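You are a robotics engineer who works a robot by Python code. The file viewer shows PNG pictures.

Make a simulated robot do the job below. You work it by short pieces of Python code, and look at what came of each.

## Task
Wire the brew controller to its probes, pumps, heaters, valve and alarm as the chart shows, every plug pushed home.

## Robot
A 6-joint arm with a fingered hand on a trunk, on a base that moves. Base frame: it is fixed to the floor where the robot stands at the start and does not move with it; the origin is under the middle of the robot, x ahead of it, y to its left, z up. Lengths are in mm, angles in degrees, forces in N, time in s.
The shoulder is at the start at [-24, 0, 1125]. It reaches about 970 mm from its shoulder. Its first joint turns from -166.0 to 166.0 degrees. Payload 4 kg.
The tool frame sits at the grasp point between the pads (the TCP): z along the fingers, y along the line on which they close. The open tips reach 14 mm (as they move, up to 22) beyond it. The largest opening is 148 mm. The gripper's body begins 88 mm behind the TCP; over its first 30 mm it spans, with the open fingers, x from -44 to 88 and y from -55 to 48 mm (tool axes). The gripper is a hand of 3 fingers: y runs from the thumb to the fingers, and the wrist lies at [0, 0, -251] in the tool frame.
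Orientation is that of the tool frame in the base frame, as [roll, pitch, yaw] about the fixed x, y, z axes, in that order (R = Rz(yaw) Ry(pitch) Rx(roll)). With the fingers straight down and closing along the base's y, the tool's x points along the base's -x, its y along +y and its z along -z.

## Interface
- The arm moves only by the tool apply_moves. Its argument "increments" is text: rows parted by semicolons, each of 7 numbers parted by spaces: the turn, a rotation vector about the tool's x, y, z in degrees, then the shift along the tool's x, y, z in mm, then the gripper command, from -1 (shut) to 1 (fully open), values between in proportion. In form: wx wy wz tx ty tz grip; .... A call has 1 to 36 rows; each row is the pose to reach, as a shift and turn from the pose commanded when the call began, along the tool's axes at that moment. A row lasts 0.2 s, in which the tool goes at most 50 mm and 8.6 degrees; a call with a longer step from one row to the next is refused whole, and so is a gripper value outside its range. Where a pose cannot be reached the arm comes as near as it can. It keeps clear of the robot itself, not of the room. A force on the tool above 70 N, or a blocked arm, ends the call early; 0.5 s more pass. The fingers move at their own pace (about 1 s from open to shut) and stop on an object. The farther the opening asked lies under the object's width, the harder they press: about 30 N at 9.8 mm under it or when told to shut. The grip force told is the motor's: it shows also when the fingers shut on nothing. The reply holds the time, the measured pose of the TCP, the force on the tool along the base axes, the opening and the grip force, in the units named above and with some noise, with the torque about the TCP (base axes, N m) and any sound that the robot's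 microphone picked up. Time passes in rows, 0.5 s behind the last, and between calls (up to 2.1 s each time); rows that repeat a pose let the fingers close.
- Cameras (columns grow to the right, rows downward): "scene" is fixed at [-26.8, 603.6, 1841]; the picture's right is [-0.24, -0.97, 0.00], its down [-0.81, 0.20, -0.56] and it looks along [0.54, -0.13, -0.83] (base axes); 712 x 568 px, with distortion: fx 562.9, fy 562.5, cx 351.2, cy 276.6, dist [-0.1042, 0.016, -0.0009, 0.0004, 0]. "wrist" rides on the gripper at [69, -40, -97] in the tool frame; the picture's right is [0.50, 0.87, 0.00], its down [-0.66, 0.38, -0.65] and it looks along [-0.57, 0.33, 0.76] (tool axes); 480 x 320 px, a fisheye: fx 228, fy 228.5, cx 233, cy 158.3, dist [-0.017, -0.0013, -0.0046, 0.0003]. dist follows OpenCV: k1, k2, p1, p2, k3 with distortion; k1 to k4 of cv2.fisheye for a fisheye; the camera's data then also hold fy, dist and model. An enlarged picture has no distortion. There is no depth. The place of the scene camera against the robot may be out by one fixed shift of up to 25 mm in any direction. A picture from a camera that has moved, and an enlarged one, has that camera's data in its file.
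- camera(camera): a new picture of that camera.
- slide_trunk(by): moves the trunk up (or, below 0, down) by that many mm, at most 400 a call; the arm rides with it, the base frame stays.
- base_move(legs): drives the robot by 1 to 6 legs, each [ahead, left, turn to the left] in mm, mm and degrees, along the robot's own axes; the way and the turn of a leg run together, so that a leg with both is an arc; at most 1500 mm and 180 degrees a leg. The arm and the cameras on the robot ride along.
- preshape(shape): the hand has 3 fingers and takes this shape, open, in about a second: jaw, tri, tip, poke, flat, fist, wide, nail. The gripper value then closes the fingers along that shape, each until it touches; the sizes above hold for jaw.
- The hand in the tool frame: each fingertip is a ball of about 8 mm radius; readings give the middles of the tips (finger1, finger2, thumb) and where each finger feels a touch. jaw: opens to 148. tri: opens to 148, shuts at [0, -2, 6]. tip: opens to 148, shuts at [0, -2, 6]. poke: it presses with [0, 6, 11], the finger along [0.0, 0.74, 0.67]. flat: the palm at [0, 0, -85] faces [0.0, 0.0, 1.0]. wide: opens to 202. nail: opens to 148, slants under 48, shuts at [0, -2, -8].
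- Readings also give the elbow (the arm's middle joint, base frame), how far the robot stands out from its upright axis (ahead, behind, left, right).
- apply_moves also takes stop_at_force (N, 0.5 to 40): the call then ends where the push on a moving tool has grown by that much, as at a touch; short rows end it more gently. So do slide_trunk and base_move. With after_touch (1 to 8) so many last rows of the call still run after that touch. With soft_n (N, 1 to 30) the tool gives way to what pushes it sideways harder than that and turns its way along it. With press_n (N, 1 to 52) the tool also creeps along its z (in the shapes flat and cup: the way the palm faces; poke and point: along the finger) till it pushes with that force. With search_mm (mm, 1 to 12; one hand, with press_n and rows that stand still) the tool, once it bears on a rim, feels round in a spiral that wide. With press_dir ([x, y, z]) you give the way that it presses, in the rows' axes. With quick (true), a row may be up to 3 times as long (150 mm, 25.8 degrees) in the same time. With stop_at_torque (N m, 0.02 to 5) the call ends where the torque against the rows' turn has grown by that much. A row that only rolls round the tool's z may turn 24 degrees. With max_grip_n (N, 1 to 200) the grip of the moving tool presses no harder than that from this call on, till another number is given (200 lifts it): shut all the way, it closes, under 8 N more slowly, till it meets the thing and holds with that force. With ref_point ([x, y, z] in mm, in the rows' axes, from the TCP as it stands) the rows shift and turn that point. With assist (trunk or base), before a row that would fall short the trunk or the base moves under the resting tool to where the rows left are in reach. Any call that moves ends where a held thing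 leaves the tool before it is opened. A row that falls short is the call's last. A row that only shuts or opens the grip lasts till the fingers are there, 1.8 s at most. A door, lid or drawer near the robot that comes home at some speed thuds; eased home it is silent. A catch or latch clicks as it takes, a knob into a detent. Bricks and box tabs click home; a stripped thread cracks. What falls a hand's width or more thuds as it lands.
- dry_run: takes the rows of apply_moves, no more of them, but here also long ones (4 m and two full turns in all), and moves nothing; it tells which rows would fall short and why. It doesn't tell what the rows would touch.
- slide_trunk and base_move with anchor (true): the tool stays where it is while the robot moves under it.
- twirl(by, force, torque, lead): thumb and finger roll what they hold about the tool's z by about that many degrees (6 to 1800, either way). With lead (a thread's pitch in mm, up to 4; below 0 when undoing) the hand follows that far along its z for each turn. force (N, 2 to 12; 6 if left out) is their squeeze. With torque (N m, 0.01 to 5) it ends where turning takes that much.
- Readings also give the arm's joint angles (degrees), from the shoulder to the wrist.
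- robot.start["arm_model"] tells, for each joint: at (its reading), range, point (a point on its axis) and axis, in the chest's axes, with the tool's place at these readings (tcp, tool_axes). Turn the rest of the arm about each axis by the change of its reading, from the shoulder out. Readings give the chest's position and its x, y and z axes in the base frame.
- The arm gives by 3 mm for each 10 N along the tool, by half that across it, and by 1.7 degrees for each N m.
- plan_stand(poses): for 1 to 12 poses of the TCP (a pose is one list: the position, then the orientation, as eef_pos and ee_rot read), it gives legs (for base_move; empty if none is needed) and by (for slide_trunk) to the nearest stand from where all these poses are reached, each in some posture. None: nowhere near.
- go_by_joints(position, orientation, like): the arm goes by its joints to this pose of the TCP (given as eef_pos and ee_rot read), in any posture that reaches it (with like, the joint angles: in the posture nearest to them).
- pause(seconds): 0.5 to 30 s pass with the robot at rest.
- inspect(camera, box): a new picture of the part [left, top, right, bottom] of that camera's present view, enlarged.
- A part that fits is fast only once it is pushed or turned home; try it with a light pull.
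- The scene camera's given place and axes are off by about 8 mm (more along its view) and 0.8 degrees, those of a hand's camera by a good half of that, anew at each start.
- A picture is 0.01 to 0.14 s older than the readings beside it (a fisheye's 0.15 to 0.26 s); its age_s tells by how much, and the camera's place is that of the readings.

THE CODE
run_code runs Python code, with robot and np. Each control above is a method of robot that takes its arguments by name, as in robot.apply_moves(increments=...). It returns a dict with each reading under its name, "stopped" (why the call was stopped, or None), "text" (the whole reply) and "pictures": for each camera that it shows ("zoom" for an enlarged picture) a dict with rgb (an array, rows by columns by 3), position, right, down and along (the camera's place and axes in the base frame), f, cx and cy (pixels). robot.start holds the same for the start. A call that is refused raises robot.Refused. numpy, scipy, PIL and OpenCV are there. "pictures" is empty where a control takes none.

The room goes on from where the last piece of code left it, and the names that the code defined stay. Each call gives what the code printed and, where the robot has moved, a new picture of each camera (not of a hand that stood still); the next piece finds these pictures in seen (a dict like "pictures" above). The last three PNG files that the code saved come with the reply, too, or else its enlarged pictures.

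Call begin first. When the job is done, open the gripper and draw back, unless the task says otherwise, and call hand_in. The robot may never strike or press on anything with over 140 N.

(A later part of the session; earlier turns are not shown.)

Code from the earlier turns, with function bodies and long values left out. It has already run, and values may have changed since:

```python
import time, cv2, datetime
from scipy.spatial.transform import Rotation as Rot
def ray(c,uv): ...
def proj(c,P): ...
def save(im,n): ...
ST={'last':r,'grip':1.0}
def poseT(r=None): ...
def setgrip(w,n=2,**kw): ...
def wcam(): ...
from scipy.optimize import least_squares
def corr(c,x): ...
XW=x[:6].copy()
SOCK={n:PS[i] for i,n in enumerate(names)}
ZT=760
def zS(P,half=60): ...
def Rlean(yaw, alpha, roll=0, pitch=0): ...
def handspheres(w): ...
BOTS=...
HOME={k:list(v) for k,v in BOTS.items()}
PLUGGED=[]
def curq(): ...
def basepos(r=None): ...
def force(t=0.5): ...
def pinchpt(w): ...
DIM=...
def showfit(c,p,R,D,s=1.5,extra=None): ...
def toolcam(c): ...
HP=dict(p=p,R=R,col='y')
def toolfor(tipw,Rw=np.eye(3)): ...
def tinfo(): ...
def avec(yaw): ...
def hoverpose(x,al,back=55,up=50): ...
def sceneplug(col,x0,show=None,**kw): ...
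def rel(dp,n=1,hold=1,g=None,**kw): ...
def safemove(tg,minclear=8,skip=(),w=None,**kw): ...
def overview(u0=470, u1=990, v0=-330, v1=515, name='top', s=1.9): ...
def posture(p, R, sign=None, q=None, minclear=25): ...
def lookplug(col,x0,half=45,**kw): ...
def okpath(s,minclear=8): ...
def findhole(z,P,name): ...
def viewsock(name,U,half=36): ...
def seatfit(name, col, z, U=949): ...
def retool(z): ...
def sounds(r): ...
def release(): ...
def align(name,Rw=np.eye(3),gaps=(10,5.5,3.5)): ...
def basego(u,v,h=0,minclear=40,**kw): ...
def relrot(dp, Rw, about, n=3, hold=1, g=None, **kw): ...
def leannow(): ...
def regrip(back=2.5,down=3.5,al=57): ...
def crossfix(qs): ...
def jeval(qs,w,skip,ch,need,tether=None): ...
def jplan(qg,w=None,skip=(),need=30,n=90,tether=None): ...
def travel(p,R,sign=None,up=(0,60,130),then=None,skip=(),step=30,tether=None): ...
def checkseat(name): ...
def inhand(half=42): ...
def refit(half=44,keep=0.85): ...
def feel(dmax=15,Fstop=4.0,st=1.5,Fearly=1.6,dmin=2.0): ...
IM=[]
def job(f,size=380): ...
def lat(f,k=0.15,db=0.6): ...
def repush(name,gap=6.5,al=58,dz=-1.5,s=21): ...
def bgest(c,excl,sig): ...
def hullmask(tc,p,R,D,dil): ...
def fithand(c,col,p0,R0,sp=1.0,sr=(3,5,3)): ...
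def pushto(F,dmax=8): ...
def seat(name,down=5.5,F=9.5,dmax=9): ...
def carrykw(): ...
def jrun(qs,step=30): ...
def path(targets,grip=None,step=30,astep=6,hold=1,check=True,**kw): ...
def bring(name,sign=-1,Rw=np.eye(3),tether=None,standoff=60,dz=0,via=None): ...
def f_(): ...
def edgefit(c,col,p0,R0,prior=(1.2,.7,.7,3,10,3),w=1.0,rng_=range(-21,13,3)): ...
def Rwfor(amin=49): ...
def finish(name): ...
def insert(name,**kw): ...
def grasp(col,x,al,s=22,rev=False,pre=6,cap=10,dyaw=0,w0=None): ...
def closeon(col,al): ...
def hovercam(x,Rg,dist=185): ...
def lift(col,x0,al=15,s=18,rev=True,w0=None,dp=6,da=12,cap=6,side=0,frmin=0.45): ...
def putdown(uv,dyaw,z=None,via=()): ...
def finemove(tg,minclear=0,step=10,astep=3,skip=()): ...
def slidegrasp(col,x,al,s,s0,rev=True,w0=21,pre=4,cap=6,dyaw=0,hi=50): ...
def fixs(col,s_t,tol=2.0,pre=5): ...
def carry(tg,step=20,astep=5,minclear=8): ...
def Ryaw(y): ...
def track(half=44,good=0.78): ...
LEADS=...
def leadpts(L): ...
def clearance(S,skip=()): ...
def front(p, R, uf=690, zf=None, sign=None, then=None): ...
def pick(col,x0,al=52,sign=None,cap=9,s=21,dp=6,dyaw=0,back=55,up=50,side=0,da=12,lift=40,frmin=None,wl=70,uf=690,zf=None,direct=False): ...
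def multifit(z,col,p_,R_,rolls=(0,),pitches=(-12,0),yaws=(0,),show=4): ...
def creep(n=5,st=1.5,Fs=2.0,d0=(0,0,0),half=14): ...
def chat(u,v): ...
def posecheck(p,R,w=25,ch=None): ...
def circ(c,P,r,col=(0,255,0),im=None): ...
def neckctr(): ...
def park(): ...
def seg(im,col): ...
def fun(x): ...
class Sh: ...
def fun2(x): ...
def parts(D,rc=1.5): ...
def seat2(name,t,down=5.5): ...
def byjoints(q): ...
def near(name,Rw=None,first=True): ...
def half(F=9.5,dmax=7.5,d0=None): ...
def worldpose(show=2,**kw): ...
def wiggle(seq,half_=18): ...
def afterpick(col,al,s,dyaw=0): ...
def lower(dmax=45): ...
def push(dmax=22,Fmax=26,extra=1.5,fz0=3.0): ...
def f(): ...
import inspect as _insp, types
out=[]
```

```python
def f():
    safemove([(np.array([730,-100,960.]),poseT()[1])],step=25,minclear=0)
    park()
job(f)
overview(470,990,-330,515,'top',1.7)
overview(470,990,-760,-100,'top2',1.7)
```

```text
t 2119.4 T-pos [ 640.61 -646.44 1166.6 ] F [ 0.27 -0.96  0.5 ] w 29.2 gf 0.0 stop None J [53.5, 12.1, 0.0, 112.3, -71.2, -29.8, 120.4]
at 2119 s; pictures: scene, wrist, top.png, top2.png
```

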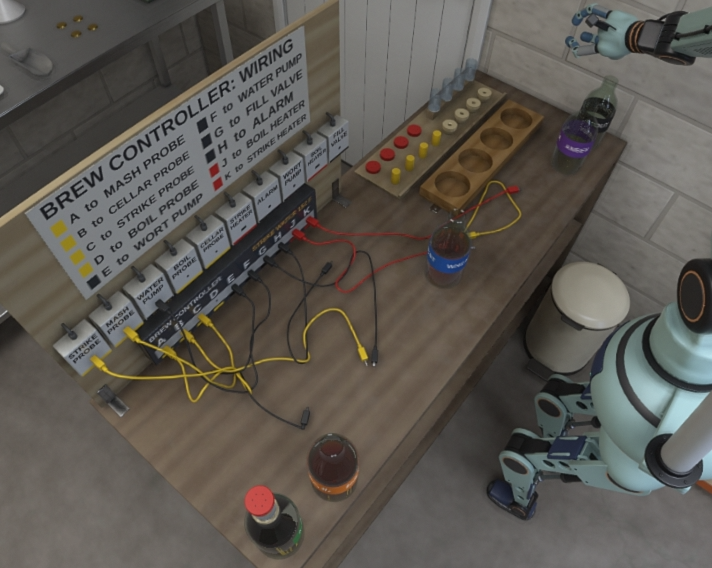

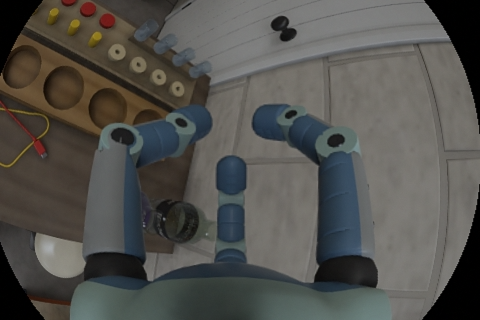

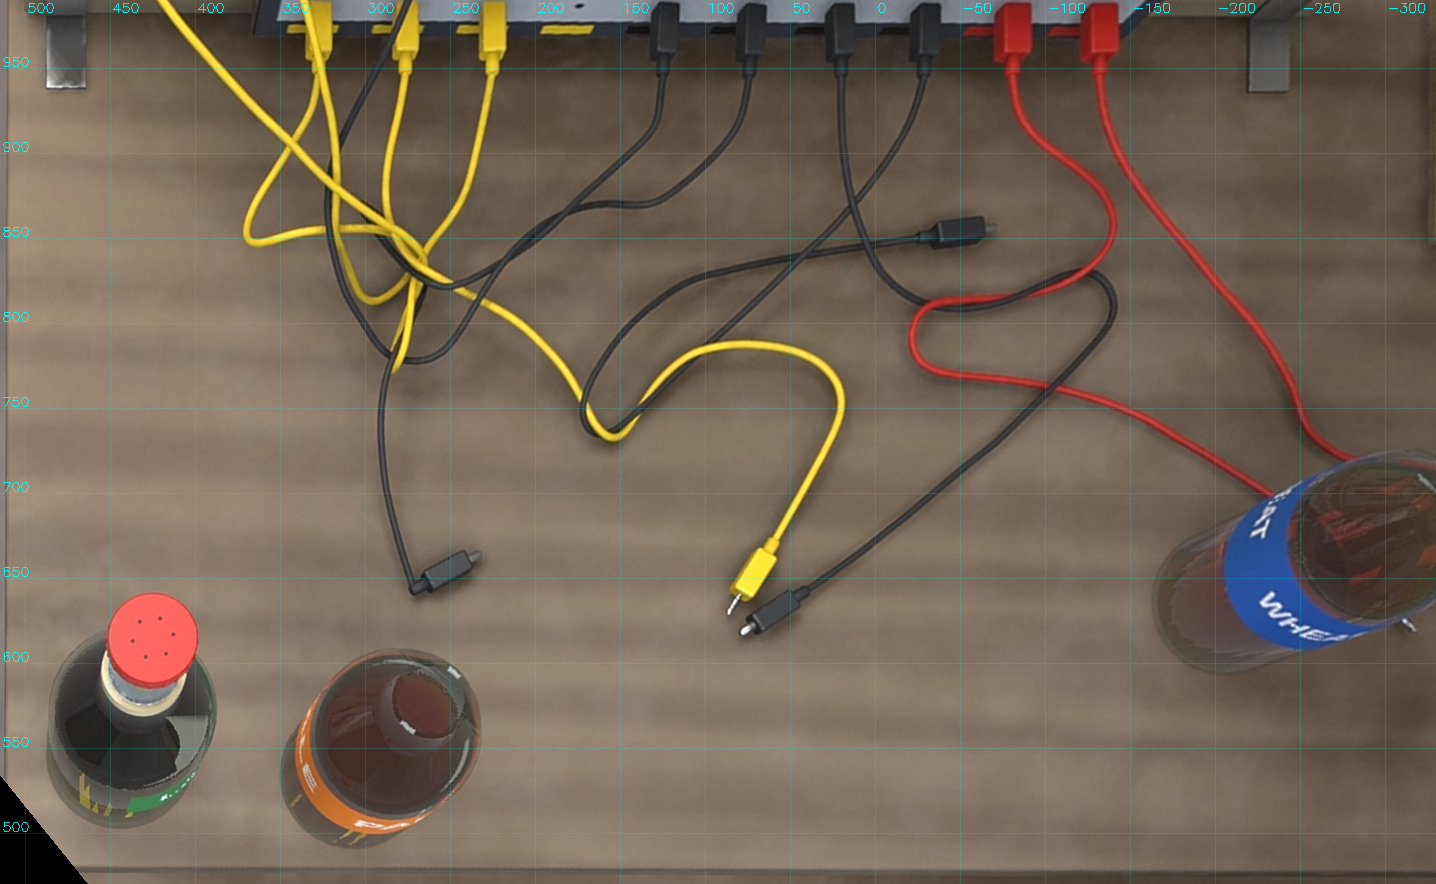

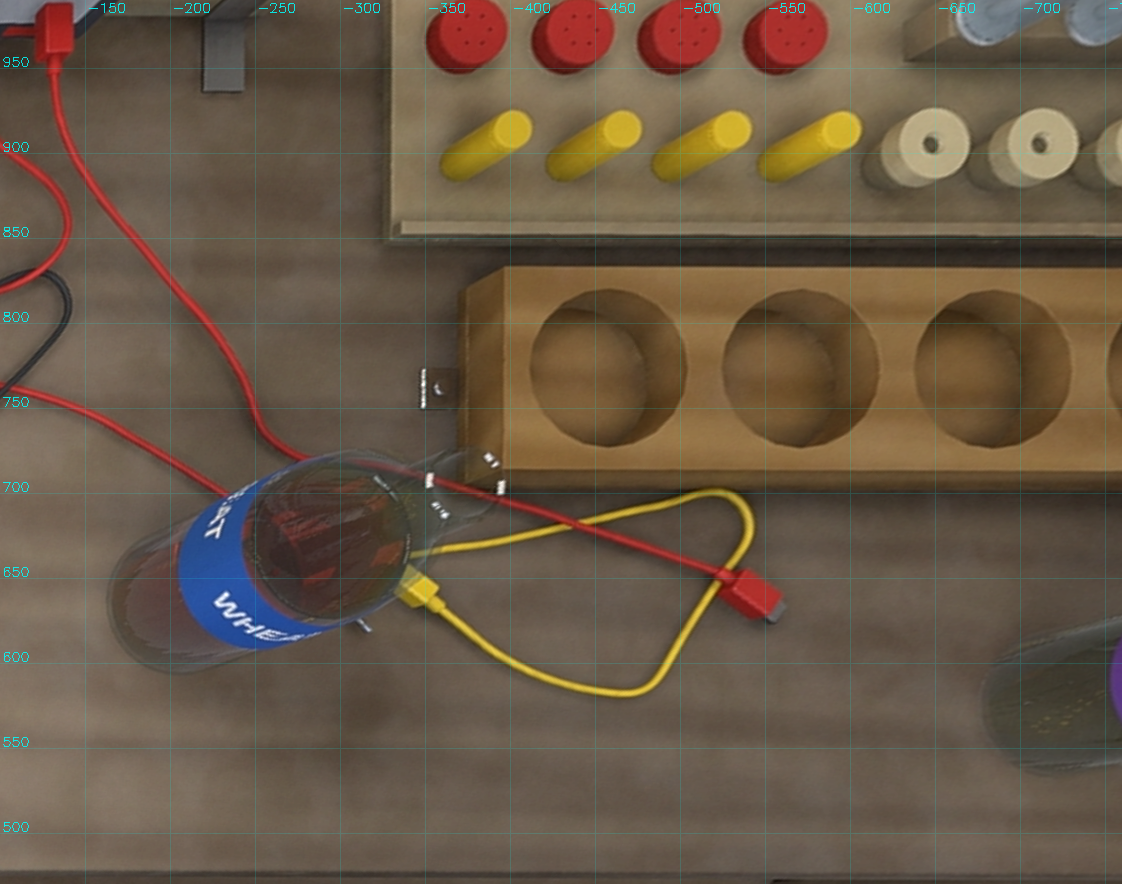

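```python
def br(z,g=1.6): return np.clip(z['rgb'].astype(float)*g,0,255).astype(np.uint8)
a=zS([850,200,785],65); b=zS([825,285,790],65); c=zS([750,150,765],50); d=zS([800,-80,770],80)
def rs(i,s=620): return cv2.resize(i,(s,s),interpolation=cv2.INTER_CUBIC)
save(np.hstack([rs(br(a)),rs(br(b))]),'a'); save(np.hstack([rs(br(c)),rs(br(d))]),'b')
```

```text
at 2119 s; pictures: a.png, b.png
```

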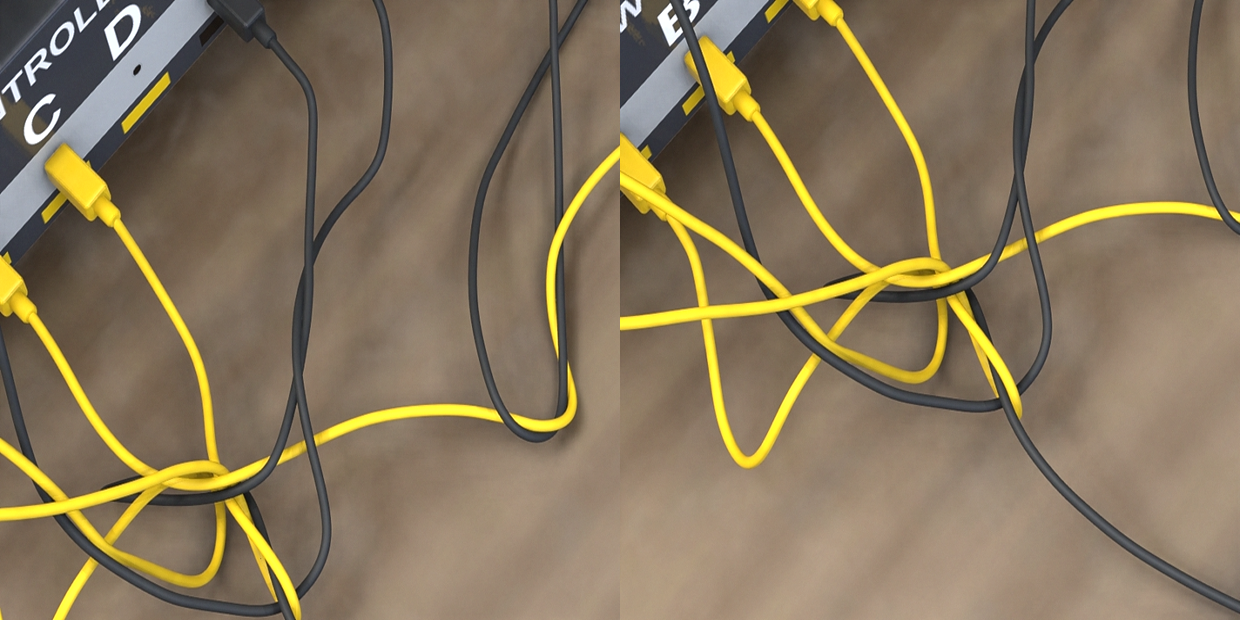

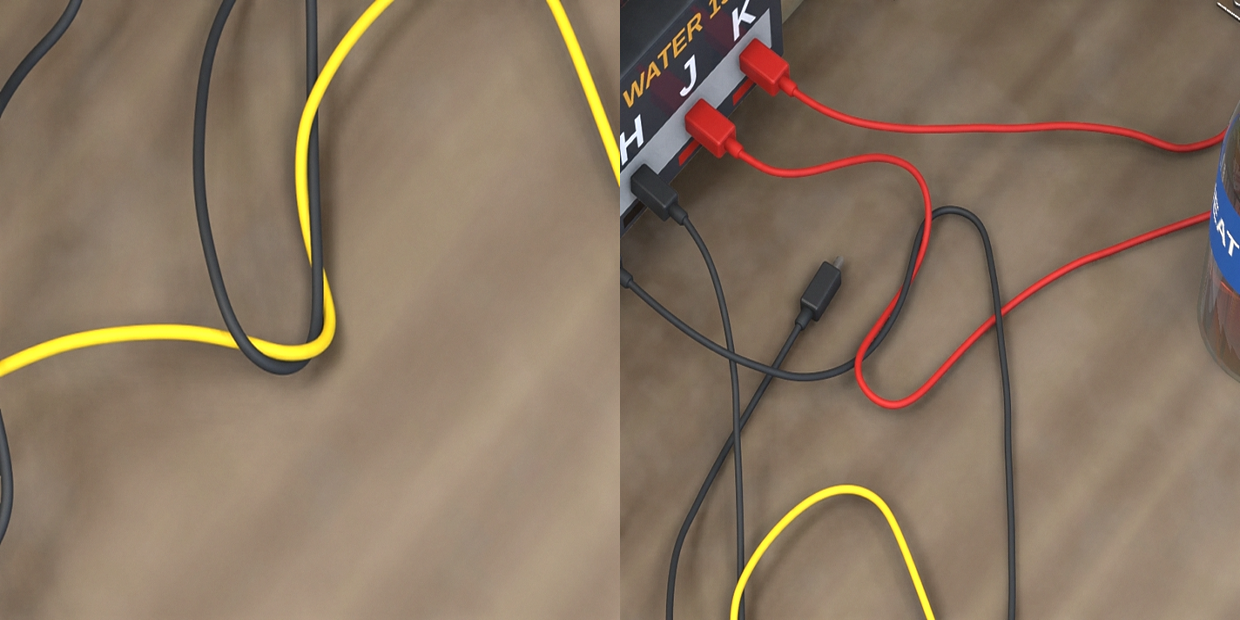

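```python
x=sceneplug('k',[855,-63,-85]); ST['x']=x
for yaw,al in ((x[2]+180,15),(x[2],50),(x[2]+20,48),(0,30)):
    Rg=Rlean(yaw,al); pg=np.r_[x[:2],ZT+9.3]-avec(x[2])*20-Rg@pinchpt(24)
    print(yaw,al,posecheck(pg,Rg))
```

```text
scene fit [854.78 -62.   -82.32] 0.86 0.93 116
97.6790627027775 15 [([-9, 76, 0, 32, 15, 65, -35], {'ctrl': 39, 'mods': 37, 'pJ': 7, 'pK': 12})]
-82.3209372972225 50 []
-62.3209372972225 48 [([-28, 82, 0, 32, 124, -72, -4], {'ctrl': 34, 'pH': 38, 'pG': 31, 'pJ': 40})]
0 30 [([-17, 58, 0, 78, -52, 13, 125], {'pH': 35, 'pJ': 16, 'pK': 41}), ([-17, 58, 0, 78, 128, -13, -55], {'pH': 35, 'pJ': 16, 'pK': 41})]
at 2119 s; pictures: 2600_zoom.png
```

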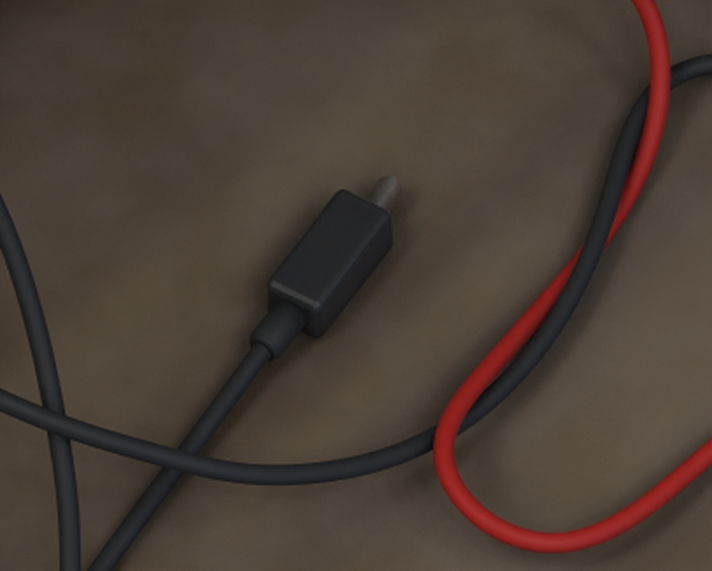

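```python
x=ST['x']
for bv in (-100,-30,40,110):
    ch=chat(190,bv); print('base v',bv)
    for yaw,al in ((x[2]+20,48),(x[2],48)):
        Rg=Rlean(yaw,al); pg=np.r_[x[:2],ZT+9.3]-avec(x[2])*20-Rg@pinchpt(24); print('  ',round(yaw),posecheck(pg,Rg,ch=ch))
    Rg=Rlean(10,50); print('   ins',posecheck(SOCK['ALARM']-[22,0,0]-Rg@pinchpt(14),Rg,ch=ch))
print(basepos())
```

```text
base v -100
   -62 [([-20, 70, 0, 58, 116, -58, 5], {'ctrl': 34, 'pH': 38, 'pG': 31, 'pJ': 40})]
   -82 []
   ins [([-8, 40, 0, 86, -10, -4, 68], {'board': 36, 'mods': -2, 'modcab': 15})]
base v -30
   -62 [([-14, 67, 0, 66, 110, -52, 8], {'ctrl': 34, 'pH': 38, 'pG': 31, 'pJ': 40})]
   -82 [([-14, 80, 0, 36, 128, -73, 0], {'ctrl': 8, 'mods': 35, 'pF': 42, 'pH': 22, 'pG': 22, 'pJ': 44})]
   ins [([-1, 39, 0, 88, -57, -8, 110], {'board': 36, 'mods': -2, 'modcab': 15}), ([-1, 39, 0, 88, 123, 8, -70], {'board': 36, 'mods': -2, 'modcab': 15})]
base v 40
   -62 [([-8, 65, 0, 70, 105, -47, 9], {'ctrl': 34, 'pH': 38, 'pG': 31, 'pJ': 40}), ([-7, 65, 0, 70, -75, 47, -171], {'ctrl': 34, 'pH': 38, 'pG': 31, 'pJ': 40})]
   -82 [([-8, 76, 0, 45, 125, -67, 1], {'ctrl': 8, 'mods': 35, 'pF': 42, 'pH': 22, 'pG': 22, 'pJ': 44})]
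   ins [([6, 40, 0, 87, -75, -13, 125], {'board': 36, 'mods': -2, 'modcab': 15}), ([6, 40, 0, 87, 105, 13, -55], {'board': 36, 'mods': -2, 'modcab': 15})]
base v 110
   -62 [([-1, 64, 0, 72, 101, -43, 9], {'ctrl': 34, 'pH': 38, 'pG': 31, 'pJ': 40}), ([-1, 64, 0, 72, -79, 43, -171], {'ctrl': 34, 'pH': 38, 'pG': 31, 'pJ': 40})]
   -82 [([-3, 74, 0, 49, 122, -61, 0], {'ctrl': 8, 'mods': 35, 'pF': 42, 'pH': 22, 'pG': 22, 'pJ': 44})]
   ins [([13, 41, 0, 84, -87, -18, 133], {'board': 36, 'mods': -2, 'modcab': 15}), ([13, 41, 0, 84, 93, 18, -47], {'board': 36, 'mods': -2, 'modcab': 15})]
[ 189.31 -213.37    0.4 ]
at 2119 s; pictures: none, as the robot has not moved
```

```python
def f():
    basego(190,10)
    x=ST['x']; ph,pg,Rg=hoverpose(np.array(x)+[0,0,20],48,55,60); setgrip(60)
    travel(ph,Rg,sign=-1,then=[(pg,Rg)])
    x,fr,im=lookplug('k',x); ST['x']=x; IM.append(im); IM.append(br(inhand(110)))
job(f,600)
```

```text
base [189.77   5.23   0.5 ] None
wrist fit [853.38 -63.4  -84.15] 1.34 0.75 112
t 2128.1 T-pos [821.22   4.01 839.7 ] F [-0.05  0.24  0.  ] w 60.4 gf 0.0 stop None J [-15.1, 56.4, 0.0, 78.9, 109.2, -52.7, 11.0]
at 2128 s; pictures: scene, wrist, a.png
```

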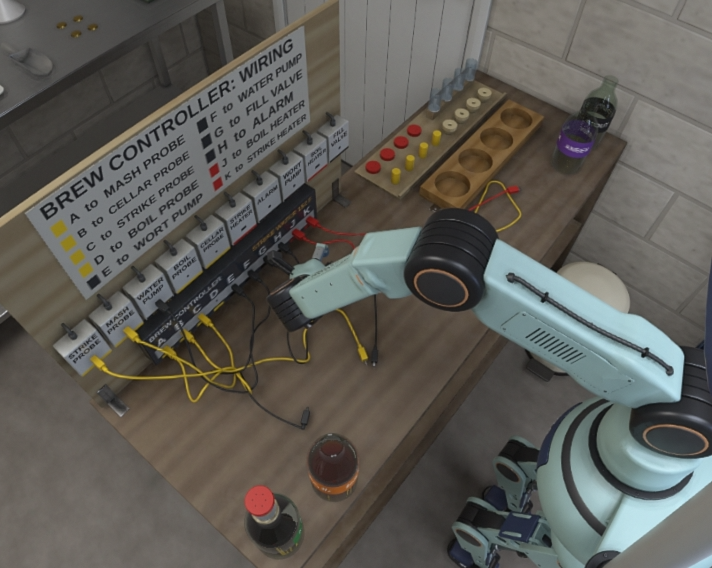

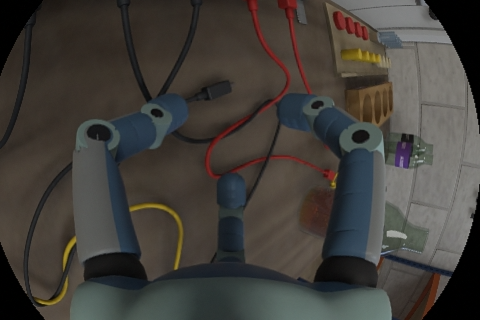

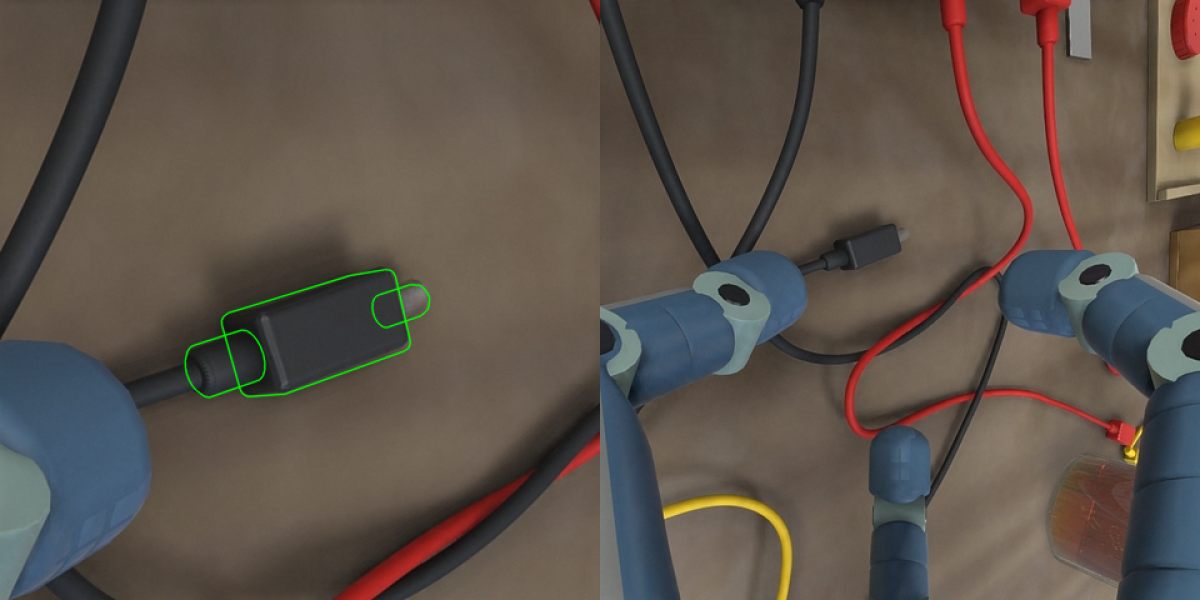

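```python
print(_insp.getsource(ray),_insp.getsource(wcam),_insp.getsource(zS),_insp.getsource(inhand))
zs=zS([850,0,770],60); SC=np.array(zs['position'])
def ovpts(P,s=1.7,u1=990,v1=515): return np.array([[u1-py/s,v1-px/s,ZT+6] for px,py in P])
def dens(P,n=12): P=np.array(P,float); return np.vstack([np.linspace(a,b,n,endpoint=False) for a,b in zip(P[:-1],P[1:])]+[P[-1:]])
def curve3(Pov,c,Pw):
    Pd=dens(Pov); out=[]
    for uv in Pw:
        o,d=ray(c,np.array(uv,float)); best=None
        for Q in Pd:
            e=(Q-SC)/np.linalg.norm(Q-SC); t=np.linalg.lstsq(np.c_[d,-e],SC-o,rcond=None)[0]; a=o+t[0]*d; b=SC+t[1]*e; dd=np.linalg.norm(a-b)
            if best is None or dd<best[0]: best=(dd,(a+b)/2)
        out.append(np.r_[best[1],best[0]])
    return np.array(out)
c=corr(wcam(),XW)
Hh=curve3(ovpts([(922,75),(910,130),(880,175),(850,210),(800,255),(740,310)]),c,[(197,3),(195,30),(186,60),(172,85)]); print(Hh.round(1))
Gg=curve3(ovpts([(841,75),(843,140),(850,200),(870,250),(895,290),(940,310),(1000,303)]),c,[(125,3),(129,45),(139,72),(149,92),(185,137),(210,140)]); print(Gg.round(1))
```

```text
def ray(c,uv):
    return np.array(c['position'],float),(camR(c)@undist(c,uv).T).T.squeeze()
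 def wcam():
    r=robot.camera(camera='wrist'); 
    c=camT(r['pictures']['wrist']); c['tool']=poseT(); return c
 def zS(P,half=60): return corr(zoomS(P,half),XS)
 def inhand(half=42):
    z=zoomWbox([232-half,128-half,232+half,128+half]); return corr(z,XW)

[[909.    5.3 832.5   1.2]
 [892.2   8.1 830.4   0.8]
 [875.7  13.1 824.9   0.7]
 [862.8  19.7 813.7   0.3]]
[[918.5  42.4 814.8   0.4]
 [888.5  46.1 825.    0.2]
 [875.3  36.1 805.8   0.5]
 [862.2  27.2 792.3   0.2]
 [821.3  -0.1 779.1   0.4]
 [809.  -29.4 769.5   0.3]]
at 2128 s; pictures: 2609_zoom.png
```

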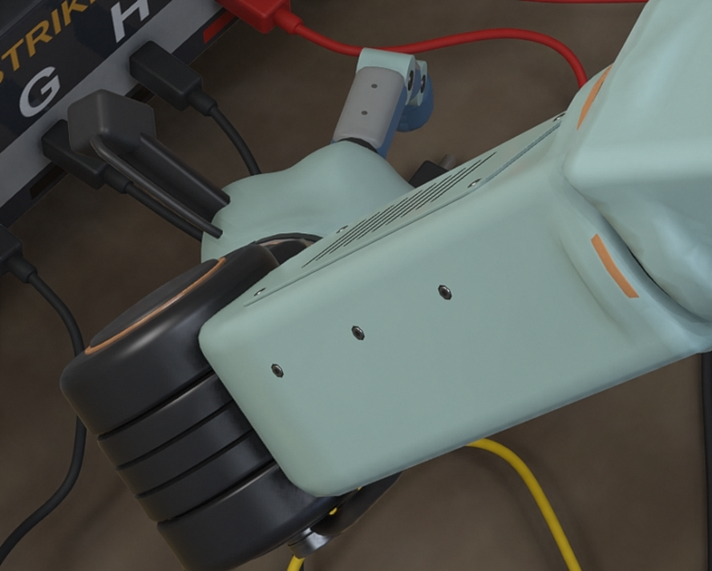

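```python
LH=leadpts([(909,5,832),(892,8,830),(876,13,825),(863,20,814),(840,40,795),(815,65,778)]); LG=leadpts([(909,50,830),(888,46,825),(860,33,810),(838,15,793),(821,0,779),(809,-29,769),(808,-60,768)])
x=ST['x']
for dy in (0,10,20,30):
  for al in (42,48):
    Rg=Rlean(x[2]+dy,al); pg=np.r_[x[:2],ZT+9.3]-avec(x[2])*21-Rg@pinchpt(25); H=handspheres(25); S=H[:,:3]@Rg.T+pg
    o=[]
    for L in (LH,LG):
        D=np.linalg.norm(S[:,None]-L[None],axis=2)-H[:,3:4]-2; i,j=np.unravel_index(D.argmin(),D.shape); o.append((round(D.min()),int(i),(S[i]-L[j]).round(0)))
    print(dy,al,o)
```

```text
0 42 [(0, 26, array([ 7.,  9., -0.])), (0, 13, array([ 1., -6., 11.]))]
0 48 [(5, 26, array([11., 12., -4.])), (-3, 13, array([ 1., -4.,  8.]))]
10 42 [(0, 26, array([ 2., 10.,  5.])), (0, 26, array([ 0., -9.,  8.]))]
10 48 [(2, 26, array([ 9., 10.,  5.])), (-7, 26, array([-1., -4.,  1.]))]
20 42 [(-6, 25, array([ 5., -1., -2.])), (-1, 25, array([ 8., -7.,  1.]))]
20 48 [(-3, 25, array([ 8., -1., -5.])), (-4, 26, array([-5.,  2.,  6.]))]
30 42 [(-8, 25, array([-2., -3.,  1.])), (-7, 25, array([ 0., -3.,  4.]))]
30 48 [(-8, 25, array([-1., -3., -2.])), (-10, 25, array([-2.,  0., -2.]))]
at 2128 s; pictures: none, as the robot has not moved
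```

```python
def f():
    x=ST['x']; grasp('k',x,47,s=21.5,cap=6,dyaw=20,w0=27)
    rel([0,0,10],n=3,hold=0); rel([0,0,25],n=4,hold=3,max_grip_n=10.5)
    afterpick('k',47,21.5,20); IM.append(br(inhand(110))); print(force()); worldpose(1)
job(f,500)
```

```text
z 780.5 F [ 0.64 -0.78  7.56] tipz [792.2 768.8 769.5] r [21.5 21.3 20.8] w 26.1 gf 0.0 [(2, [0.2, -3.9, -10.3], np.float64(759.1))]
   z 777.0 F [0.59 0.43 3.  ] tipz [781.4 770.3 769.3] r [ 7.8 14.1 12.3] w 13.3 gf 6.1 [(1, [5.2, 1.4, -1.1], np.float64(769.2)), (2, [-4.4, -3.0, -1.3], np.float64(767.9))]
hand fit [ 1.8  0.1  0.5 -0.5 18.4  2.5] 2.42 0.45 31 fingers [[-19.0, 2.2, 17.3], [-21.1, -11.7, 5.5], [-24.3, 11.4, 3.1]] tip px [-47. -12.] taken
   z 811.0 F [-0.12  0.1  -0.46] tipz [814.8 804.4 803.1] r [ 8.5 14.1 11.5] w 12.5 gf 4.6 [(1, [5.0, 1.6, -1.5], np.float64(802.9)), (2, [-5.4, -1.7, 0.4], np.float64(803.6))]
HALT poor hand fit
t 2150.0 T-pos [852.36 -43.61 811.  ] F [-0.12  0.1  -0.46] w 12.5 gf 4.6 stop None J [-9.8, 62.4, 0.0, 69.2, 112.2, -50.7, 4.8]
at 2150 s; pictures: scene, wrist, a.png
```

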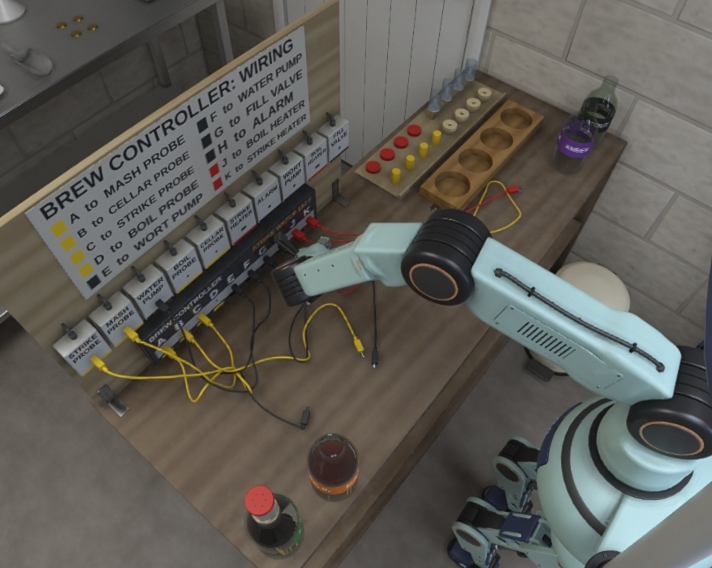

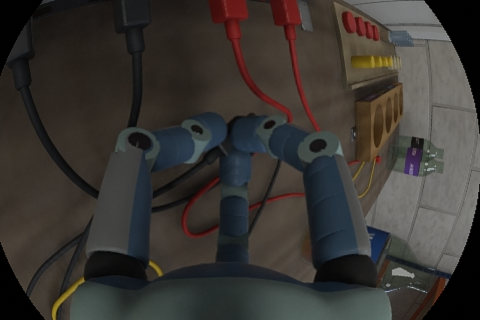

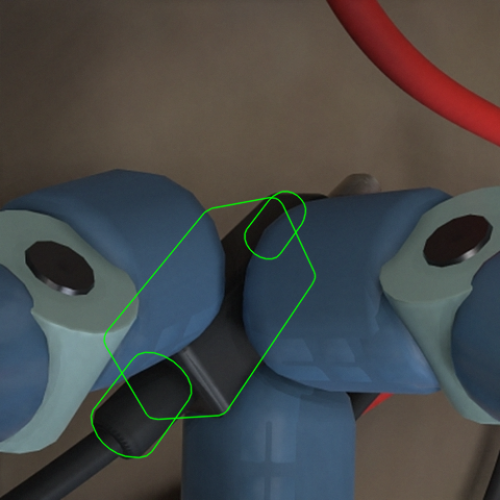

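```python
print(DIM['k'])
def f():
    z=inhand(44); ST['z']=z
    res=multifit(z,'k',HP['p0'],HP['R0'],pitches=(-8,0,8),yaws=(-8,0,8),show=4); p,R=poseT(); ST['res']=res
    IM.append(br(z,2.0))
    for r in res[:3]:
        print('  yaw,pitch(+down),roll',Rot.from_matrix(R@r[2]).as_euler('ZYX',degrees=True).round(1),'face',(p+R@r[1]).round(1)); IM.append(showfit(toolcam(z),r[1],r[2],DIM['k'],s=1))
job(f,450)
```

```text
{'L': 28, 'W': 13, 'H': 12, 'Lr': 9.6, 'Dr': 7.8, 'Lp': 9.7, 'Dp': 5.3}
(0, -8, 8) [ 1.2  0.2  0.1 -6.2 -4.4 -0.4] 0.519 lean 35 [[-10.0, -0.1, 14.3], [-19.1, -12.3, 4.2], [-21.0, 11.0, 5.8]]
(0, 8, 8) [-0.9 -0.  -0.1 -0.7  2.5 -1.6] 0.48 lean 57 [[-13.6, 1.4, 18.2], [-18.1, -11.9, 6.5], [-20.1, 11.4, 5.2]]
(0, 0, 8) [-0.8 -0.1 -0.2 -3.   8.9 -1.2] 0.443 lean 56 [[-13.1, 0.8, 18.3], [-18.0, -12.0, 6.2], [-20.0, 11.4, 5.8]]
(0, 0, 0) [ 0.7 -0.   0.2 -3.9  2.  -1.6] 0.408 lean 48 [[-13.1, 1.9, 16.8], [-17.4, -11.5, 5.2], [-22.9, 11.2, 5.3]]
  yaw,pitch(+down),roll [-66.6 -12.   -6.2] face [859.3 -63.6 803. ]
  yaw,pitch(+down),roll [-68.1  10.9  -0.9] face [857.7 -61.  794.4]
  yaw,pitch(+down),roll [-67.8   9.3  -3.1] face [857.6 -61.1 794.7]
t 2150.0 T-pos [852.36 -43.61 811.  ] F [-0.12  0.1  -0.46] w 12.5 gf 4.6 stop None J [-9.8, 62.4, 0.0, 69.2, 112.2, -50.7, 4.8]
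at 2150 s; pictures: a.png
```

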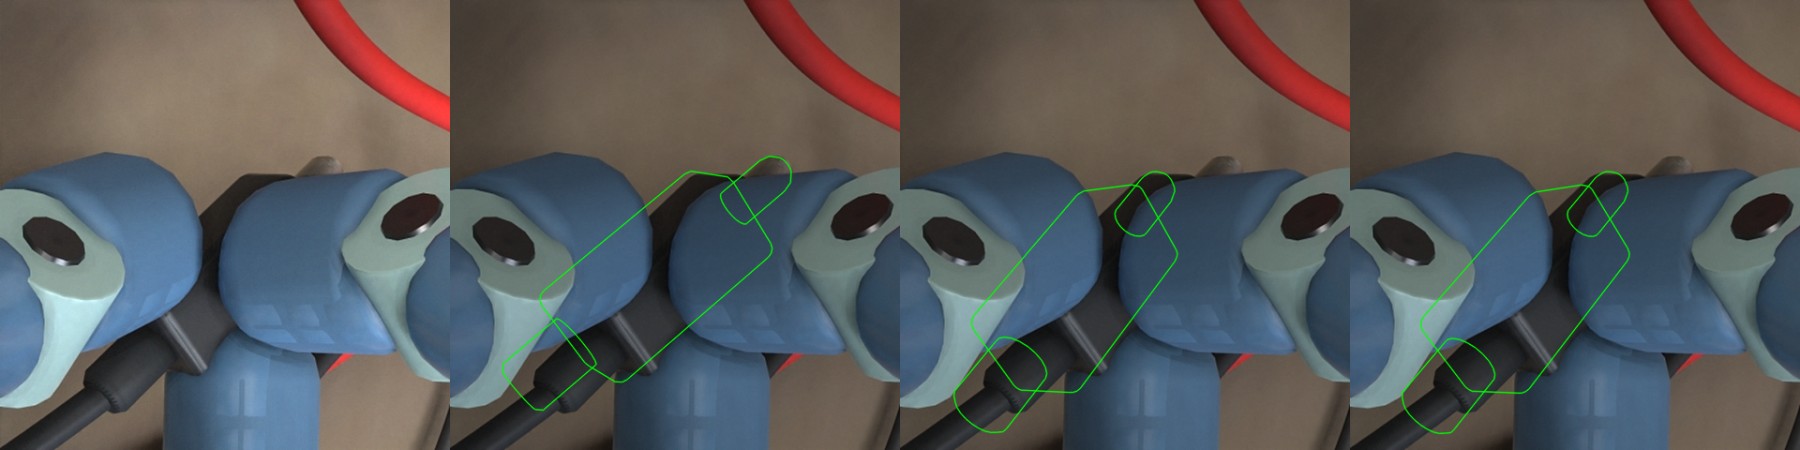

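```python
z=ST['z']; tc=toolcam(z); print(z['rgb'].shape); k=z['rgb'].shape[0]/450
def ptfit(z,col,pairs,p0,R0,prior=(3,2,2,10,15,8),wf=1.0):
    tc=toolcam(z); ctr=np.array([-21.,0,2.]); t=np.array(ST['last']['fingertips']); W=DIM[col]['W']
    def fun(x):
        R=R0@Rot.from_rotvec(np.radians(x[3:])).as_matrix(); return p0+R0@(ctr+x[:3])-R@ctr,R
    def res(x):
        p,R=fun(x); r=[(proj(tc,p+R@np.array(P,float))-np.array(uv))/4 for P,uv in pairs]; tl=(t-p)@R
        return np.r_[np.concatenate(r),x/np.array(prior),wf*(tl[1,1]+tl[2,1])/1.0]
    s=least_squares(res,np.zeros(6)); p,R=fun(s.x); print('ptfit',s.x.round(1),s.fun.round(1),'lean %.0f'%np.degrees(np.arcsin(R[2,0])),((t-p)@R).round(1).tolist()); return p,R
pairs=[((9.7,0,0),np.array([323,168])*k),((-37.6,0,0),np.array([106,392])*k),((-28,-6,5.5),np.array([206,371])*k)]
p,R=ptfit(z,'k',pairs,HP['p0'],HP['R0']); 
p2,R2,x,s0,s1=edgefit(z,'k',p,R,rng_=range(-3,4,3)); print(x,s0,s1,np.degrees(np.arcsin(R2[2,0])))
save(np.hstack([showfit(tc,p,R,DIM['k'],s=1.3),showfit(tc,p2,R2,DIM['k'],s=1.3)]),'a')
P,Rr=poseT(); print(Rot.from_matrix(Rr@R2).as_euler('ZYX',degrees=True))
```

```text
(480, 480, 3)
ptfit [  3.9  -0.3   2.1 -12.5   2.8   4.9] [-0.2 -0.1 -0.1 -0.6 -0.2  0.5  1.3 -0.1  1.1 -1.2  0.2  0.6  0.3] lean 50 [[-16.4, -0.3, 15.0], [-21.9, -11.4, 1.5], [-24.9, 11.6, 5.0]]
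[-0.6  -0.48 -0.5   1.42 -6.46  1.42] 0.5932444628335812 0.8002722985818946 44.19870558922459
[-67.17  -2.3  -10.9 ]
at 2150 s; pictures: a.png
```

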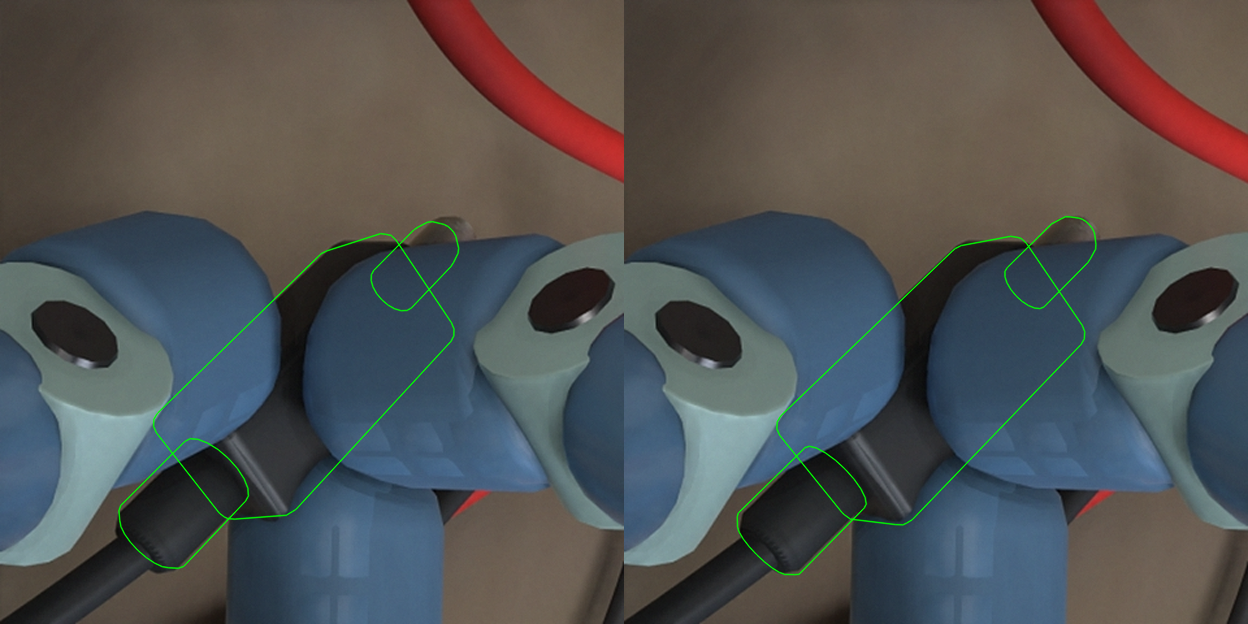

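```python
HP.update(p=p2,R=R2,fr=0.8)
def f():
    p,R=poseT()
    carry([(np.array([845,-40,850.]),R),(np.array([840,-15,885.]),Ryaw(-30)),(np.array([835,5,905.]),Ryaw(0))],step=15,astep=6)
    IM.append(br(inhand(110))); tinfo()
job(f,500)
```

```text
q [  6.  38.   0. 105. -44. -20. 105.] err 0.2 jump 19 marg 41 clear {'mods': 34, 'pH': 30, 'pG': 37, 'pJ': 37}
cable force [-0.03  0.1  -0.44] 10.8
   z 904.2 F [-0.03  0.1  -0.44] tipz [906.2 895.2 898.3] r [ 5.1 14.1 11.5] w 10.8 gf 7.1 [(0, [5.1, -2.0, -7.4], np.float64(898.8)), (1, [2.0, 5.5, -0.4], np.float64(894.8)), (2, [0.0, -5.6, -0.5], np.float64(897.9))]
t 2155.6 T-pos [835.08   4.41 904.2 ] F [-0.03  0.1  -0.44] w 10.8 gf 7.1 stop None J [5.6, 38.1, 0.0, 104.7, -43.7, -20.0, 104.3]
at 2156 s; pictures: scene, wrist, a.png
```

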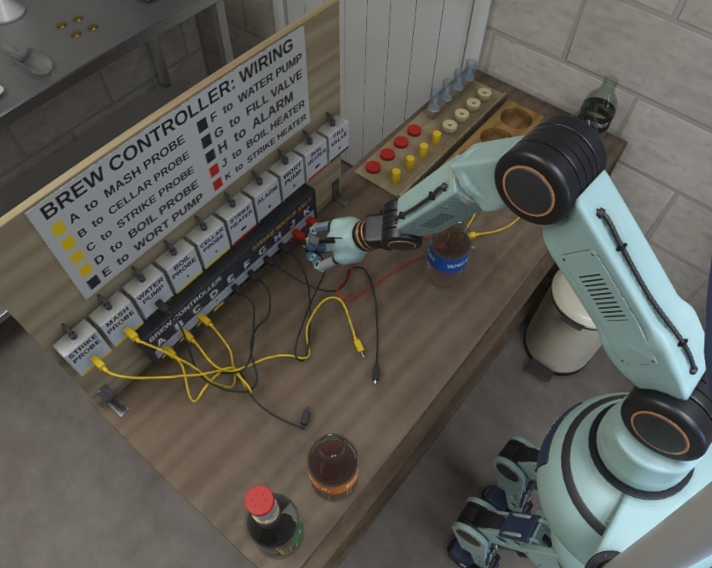

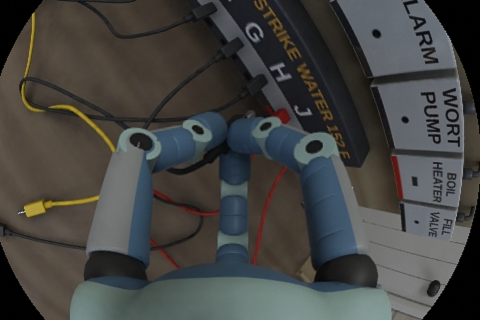

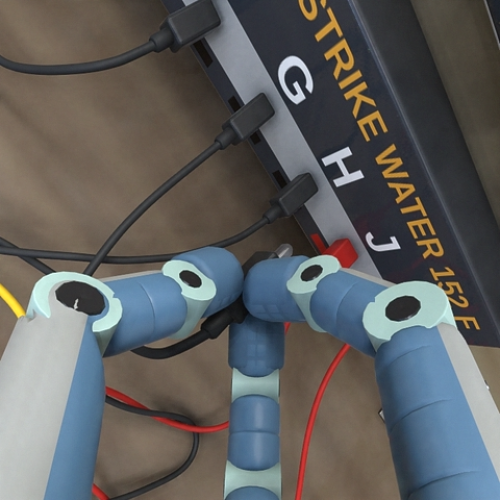

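```python
z=inhand(44); ST['z']=z
res=multifit(z,'k',HP['p'],HP['R'],pitches=(-10,0,10),yaws=(0,),rolls=(0,11),show=3); p,R=poseT(); ST['res']=res
ims=[br(z,1.5)]
for r in res[:2]:
    print('  yaw,pitch(+down),roll',Rot.from_matrix(R@r[2]).as_euler('ZYX',degrees=True).round(1),'face',(p+R@r[1]).round(1)); ims.append(showfit(toolcam(z),r[1],r[2],DIM['k'],s=1))
save(np.hstack(ims),'a')
```

```text
(0, 0, 0) [ 0.6  0.3 -0.2  3.4 -0.8  1.9] 0.826 lean 44 [[-18.2, 0.4, 13.4], [-22.7, -11.1, 3.2], [-23.9, 12.2, 5.1]]
(0, 10, 0) [  0.4   0.3   0.2   3.9 -10.    1.9] 0.824 lean 45 [[-18.4, 0.6, 13.3], [-22.7, -11.2, 3.1], [-24.0, 12.2, 4.6]]
(11, 0, 0) [ 0.7  0.4 -0.2 -5.4 -0.2  1.8] 0.824 lean 44 [[-18.3, 1.0, 13.4], [-22.7, -11.0, 3.6], [-24.0, 12.4, 4.6]]
  yaw,pitch(+down),roll [ 1.9 -1.   3. ] face [858.6   4.5 893. ]
  yaw,pitch(+down),roll [ 1.7 -0.1  3.8] face [858.6   4.5 892.9]
at 2156 s; pictures: a.png
```

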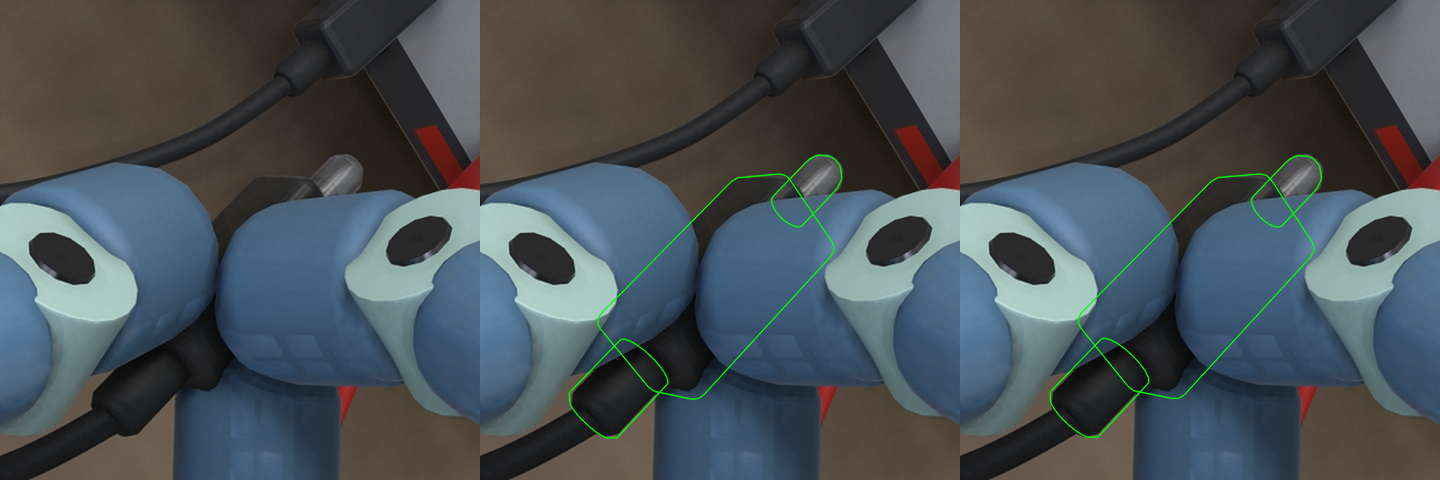

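```python
r=ST['res'][0]; HP.update(p=r[1],R=r[2])
def f():
    pp,Rt=toolfor(SOCK['ALARM']-[50,0,-5])
    ST['carry']=True
    try: safemove([(pp,Rt)],step=18,astep=6)
    finally: ST['carry']=False
    tinfo(); near('ALARM'); tinfo()
job(f,500)
```

```text
z 982.7 F [-0.68 -0.24 -0.6 ] tipz [986.9 974.8 976.2] r [ 7.8 12.8 11.5] w 11.9 gf 10.8 [(0, [4.4, -2.1, -9.7], np.float64(977.1)), (1, [0.8, 4.4, -0.4], np.float64(974.4)), (2, [-0.8, -5.2, -0.7], np.float64(975.6))]
track [-0.1 -0.  -0.1  1.7 -0.8  1.9] 0.55 0.81 taken lean 43
lean in hand 43, nose up 6
HALT refused q [  1.  37.   0.  93. -34.  -8.  98.] err 0.0 jump 69 marg 54 clear {'mods': 24}
t 2161.4 T-pos [895.39  12.74 978.3 ] F [-0.1   0.13 -0.7 ] w 11.2 gf 10.9 stop None J [2.6, 35.8, 0.0, 90.8, -103.0, -8.0, 166.8]
at 2162 s; pictures: scene, wrist, a.png
```

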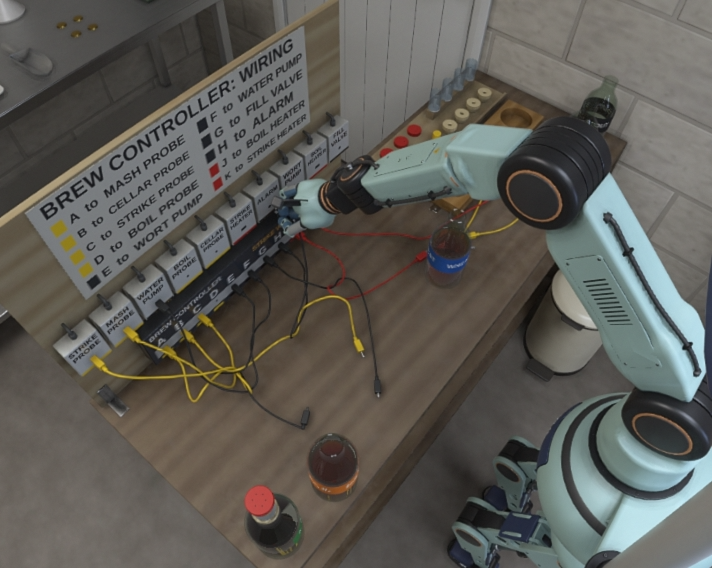

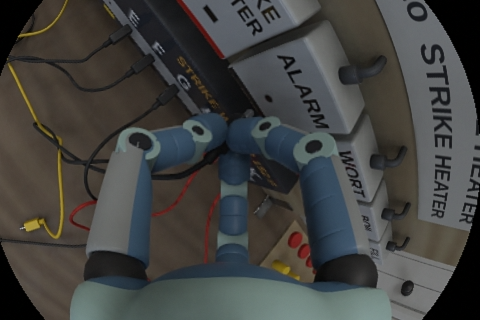

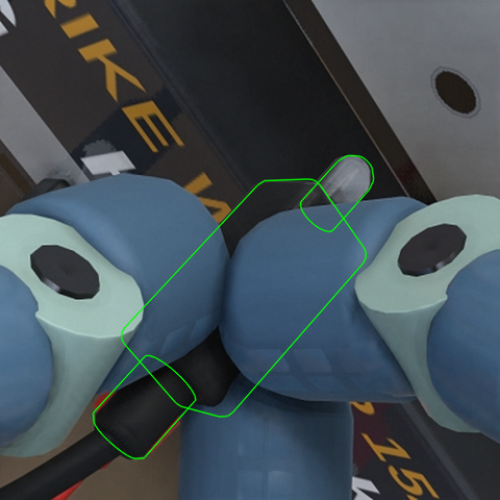

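```python
def f():
    S=SOCK['ALARM']; Rw=Rwfor()
    pp,Rt=toolfor(S-[12,0,0],Rw); finemove([(pp,Rt)],step=4,astep=1.3); print('J',curq())
    IM.append(track(good=0.7)); IM.append(align('ALARM',gaps=(10,6.5,4.5))[60:540,60:540]); tinfo()
job(f,500)
```

```text
lean in hand 43, nose up 6
J [  1.4  36.5   0.   93.4 -33.8  -7.9  98.4]
track [ 0.3  0.1 -0.2  2.2  2.6 -0.6] 0.62 0.81 taken lean 46
hole [949.     8.85 964.19] size [7.   6.75] tip [935.8   12.11 966.  ] tip-hole [-13.2    3.26   1.81]
hole [949.     8.55 964.33] size [7.   6.75] tip [943.06   8.61 964.  ] tip-hole [-5.94  0.06 -0.33]
no hole found
   z 974.1 F [-0.39 -0.15 -0.27] tipz [977.9 966.5 967.3] r [ 8.  12.8 12.2] w 11.8 gf 4.7 [(1, [0.2, 4.9, -0.7], np.float64(965.9)), (2, [0.0, -4.9, -1.3], np.float64(966.0))]
t 2167.6 T-pos [909.94  10.74 974.1 ] F [-0.39 -0.15 -0.27] w 11.8 gf 4.7 stop None J [1.7, 37.6, 0.0, 91.3, -39.9, -7.2, 104.3]
at 2168 s; pictures: scene, wrist, a.png
```

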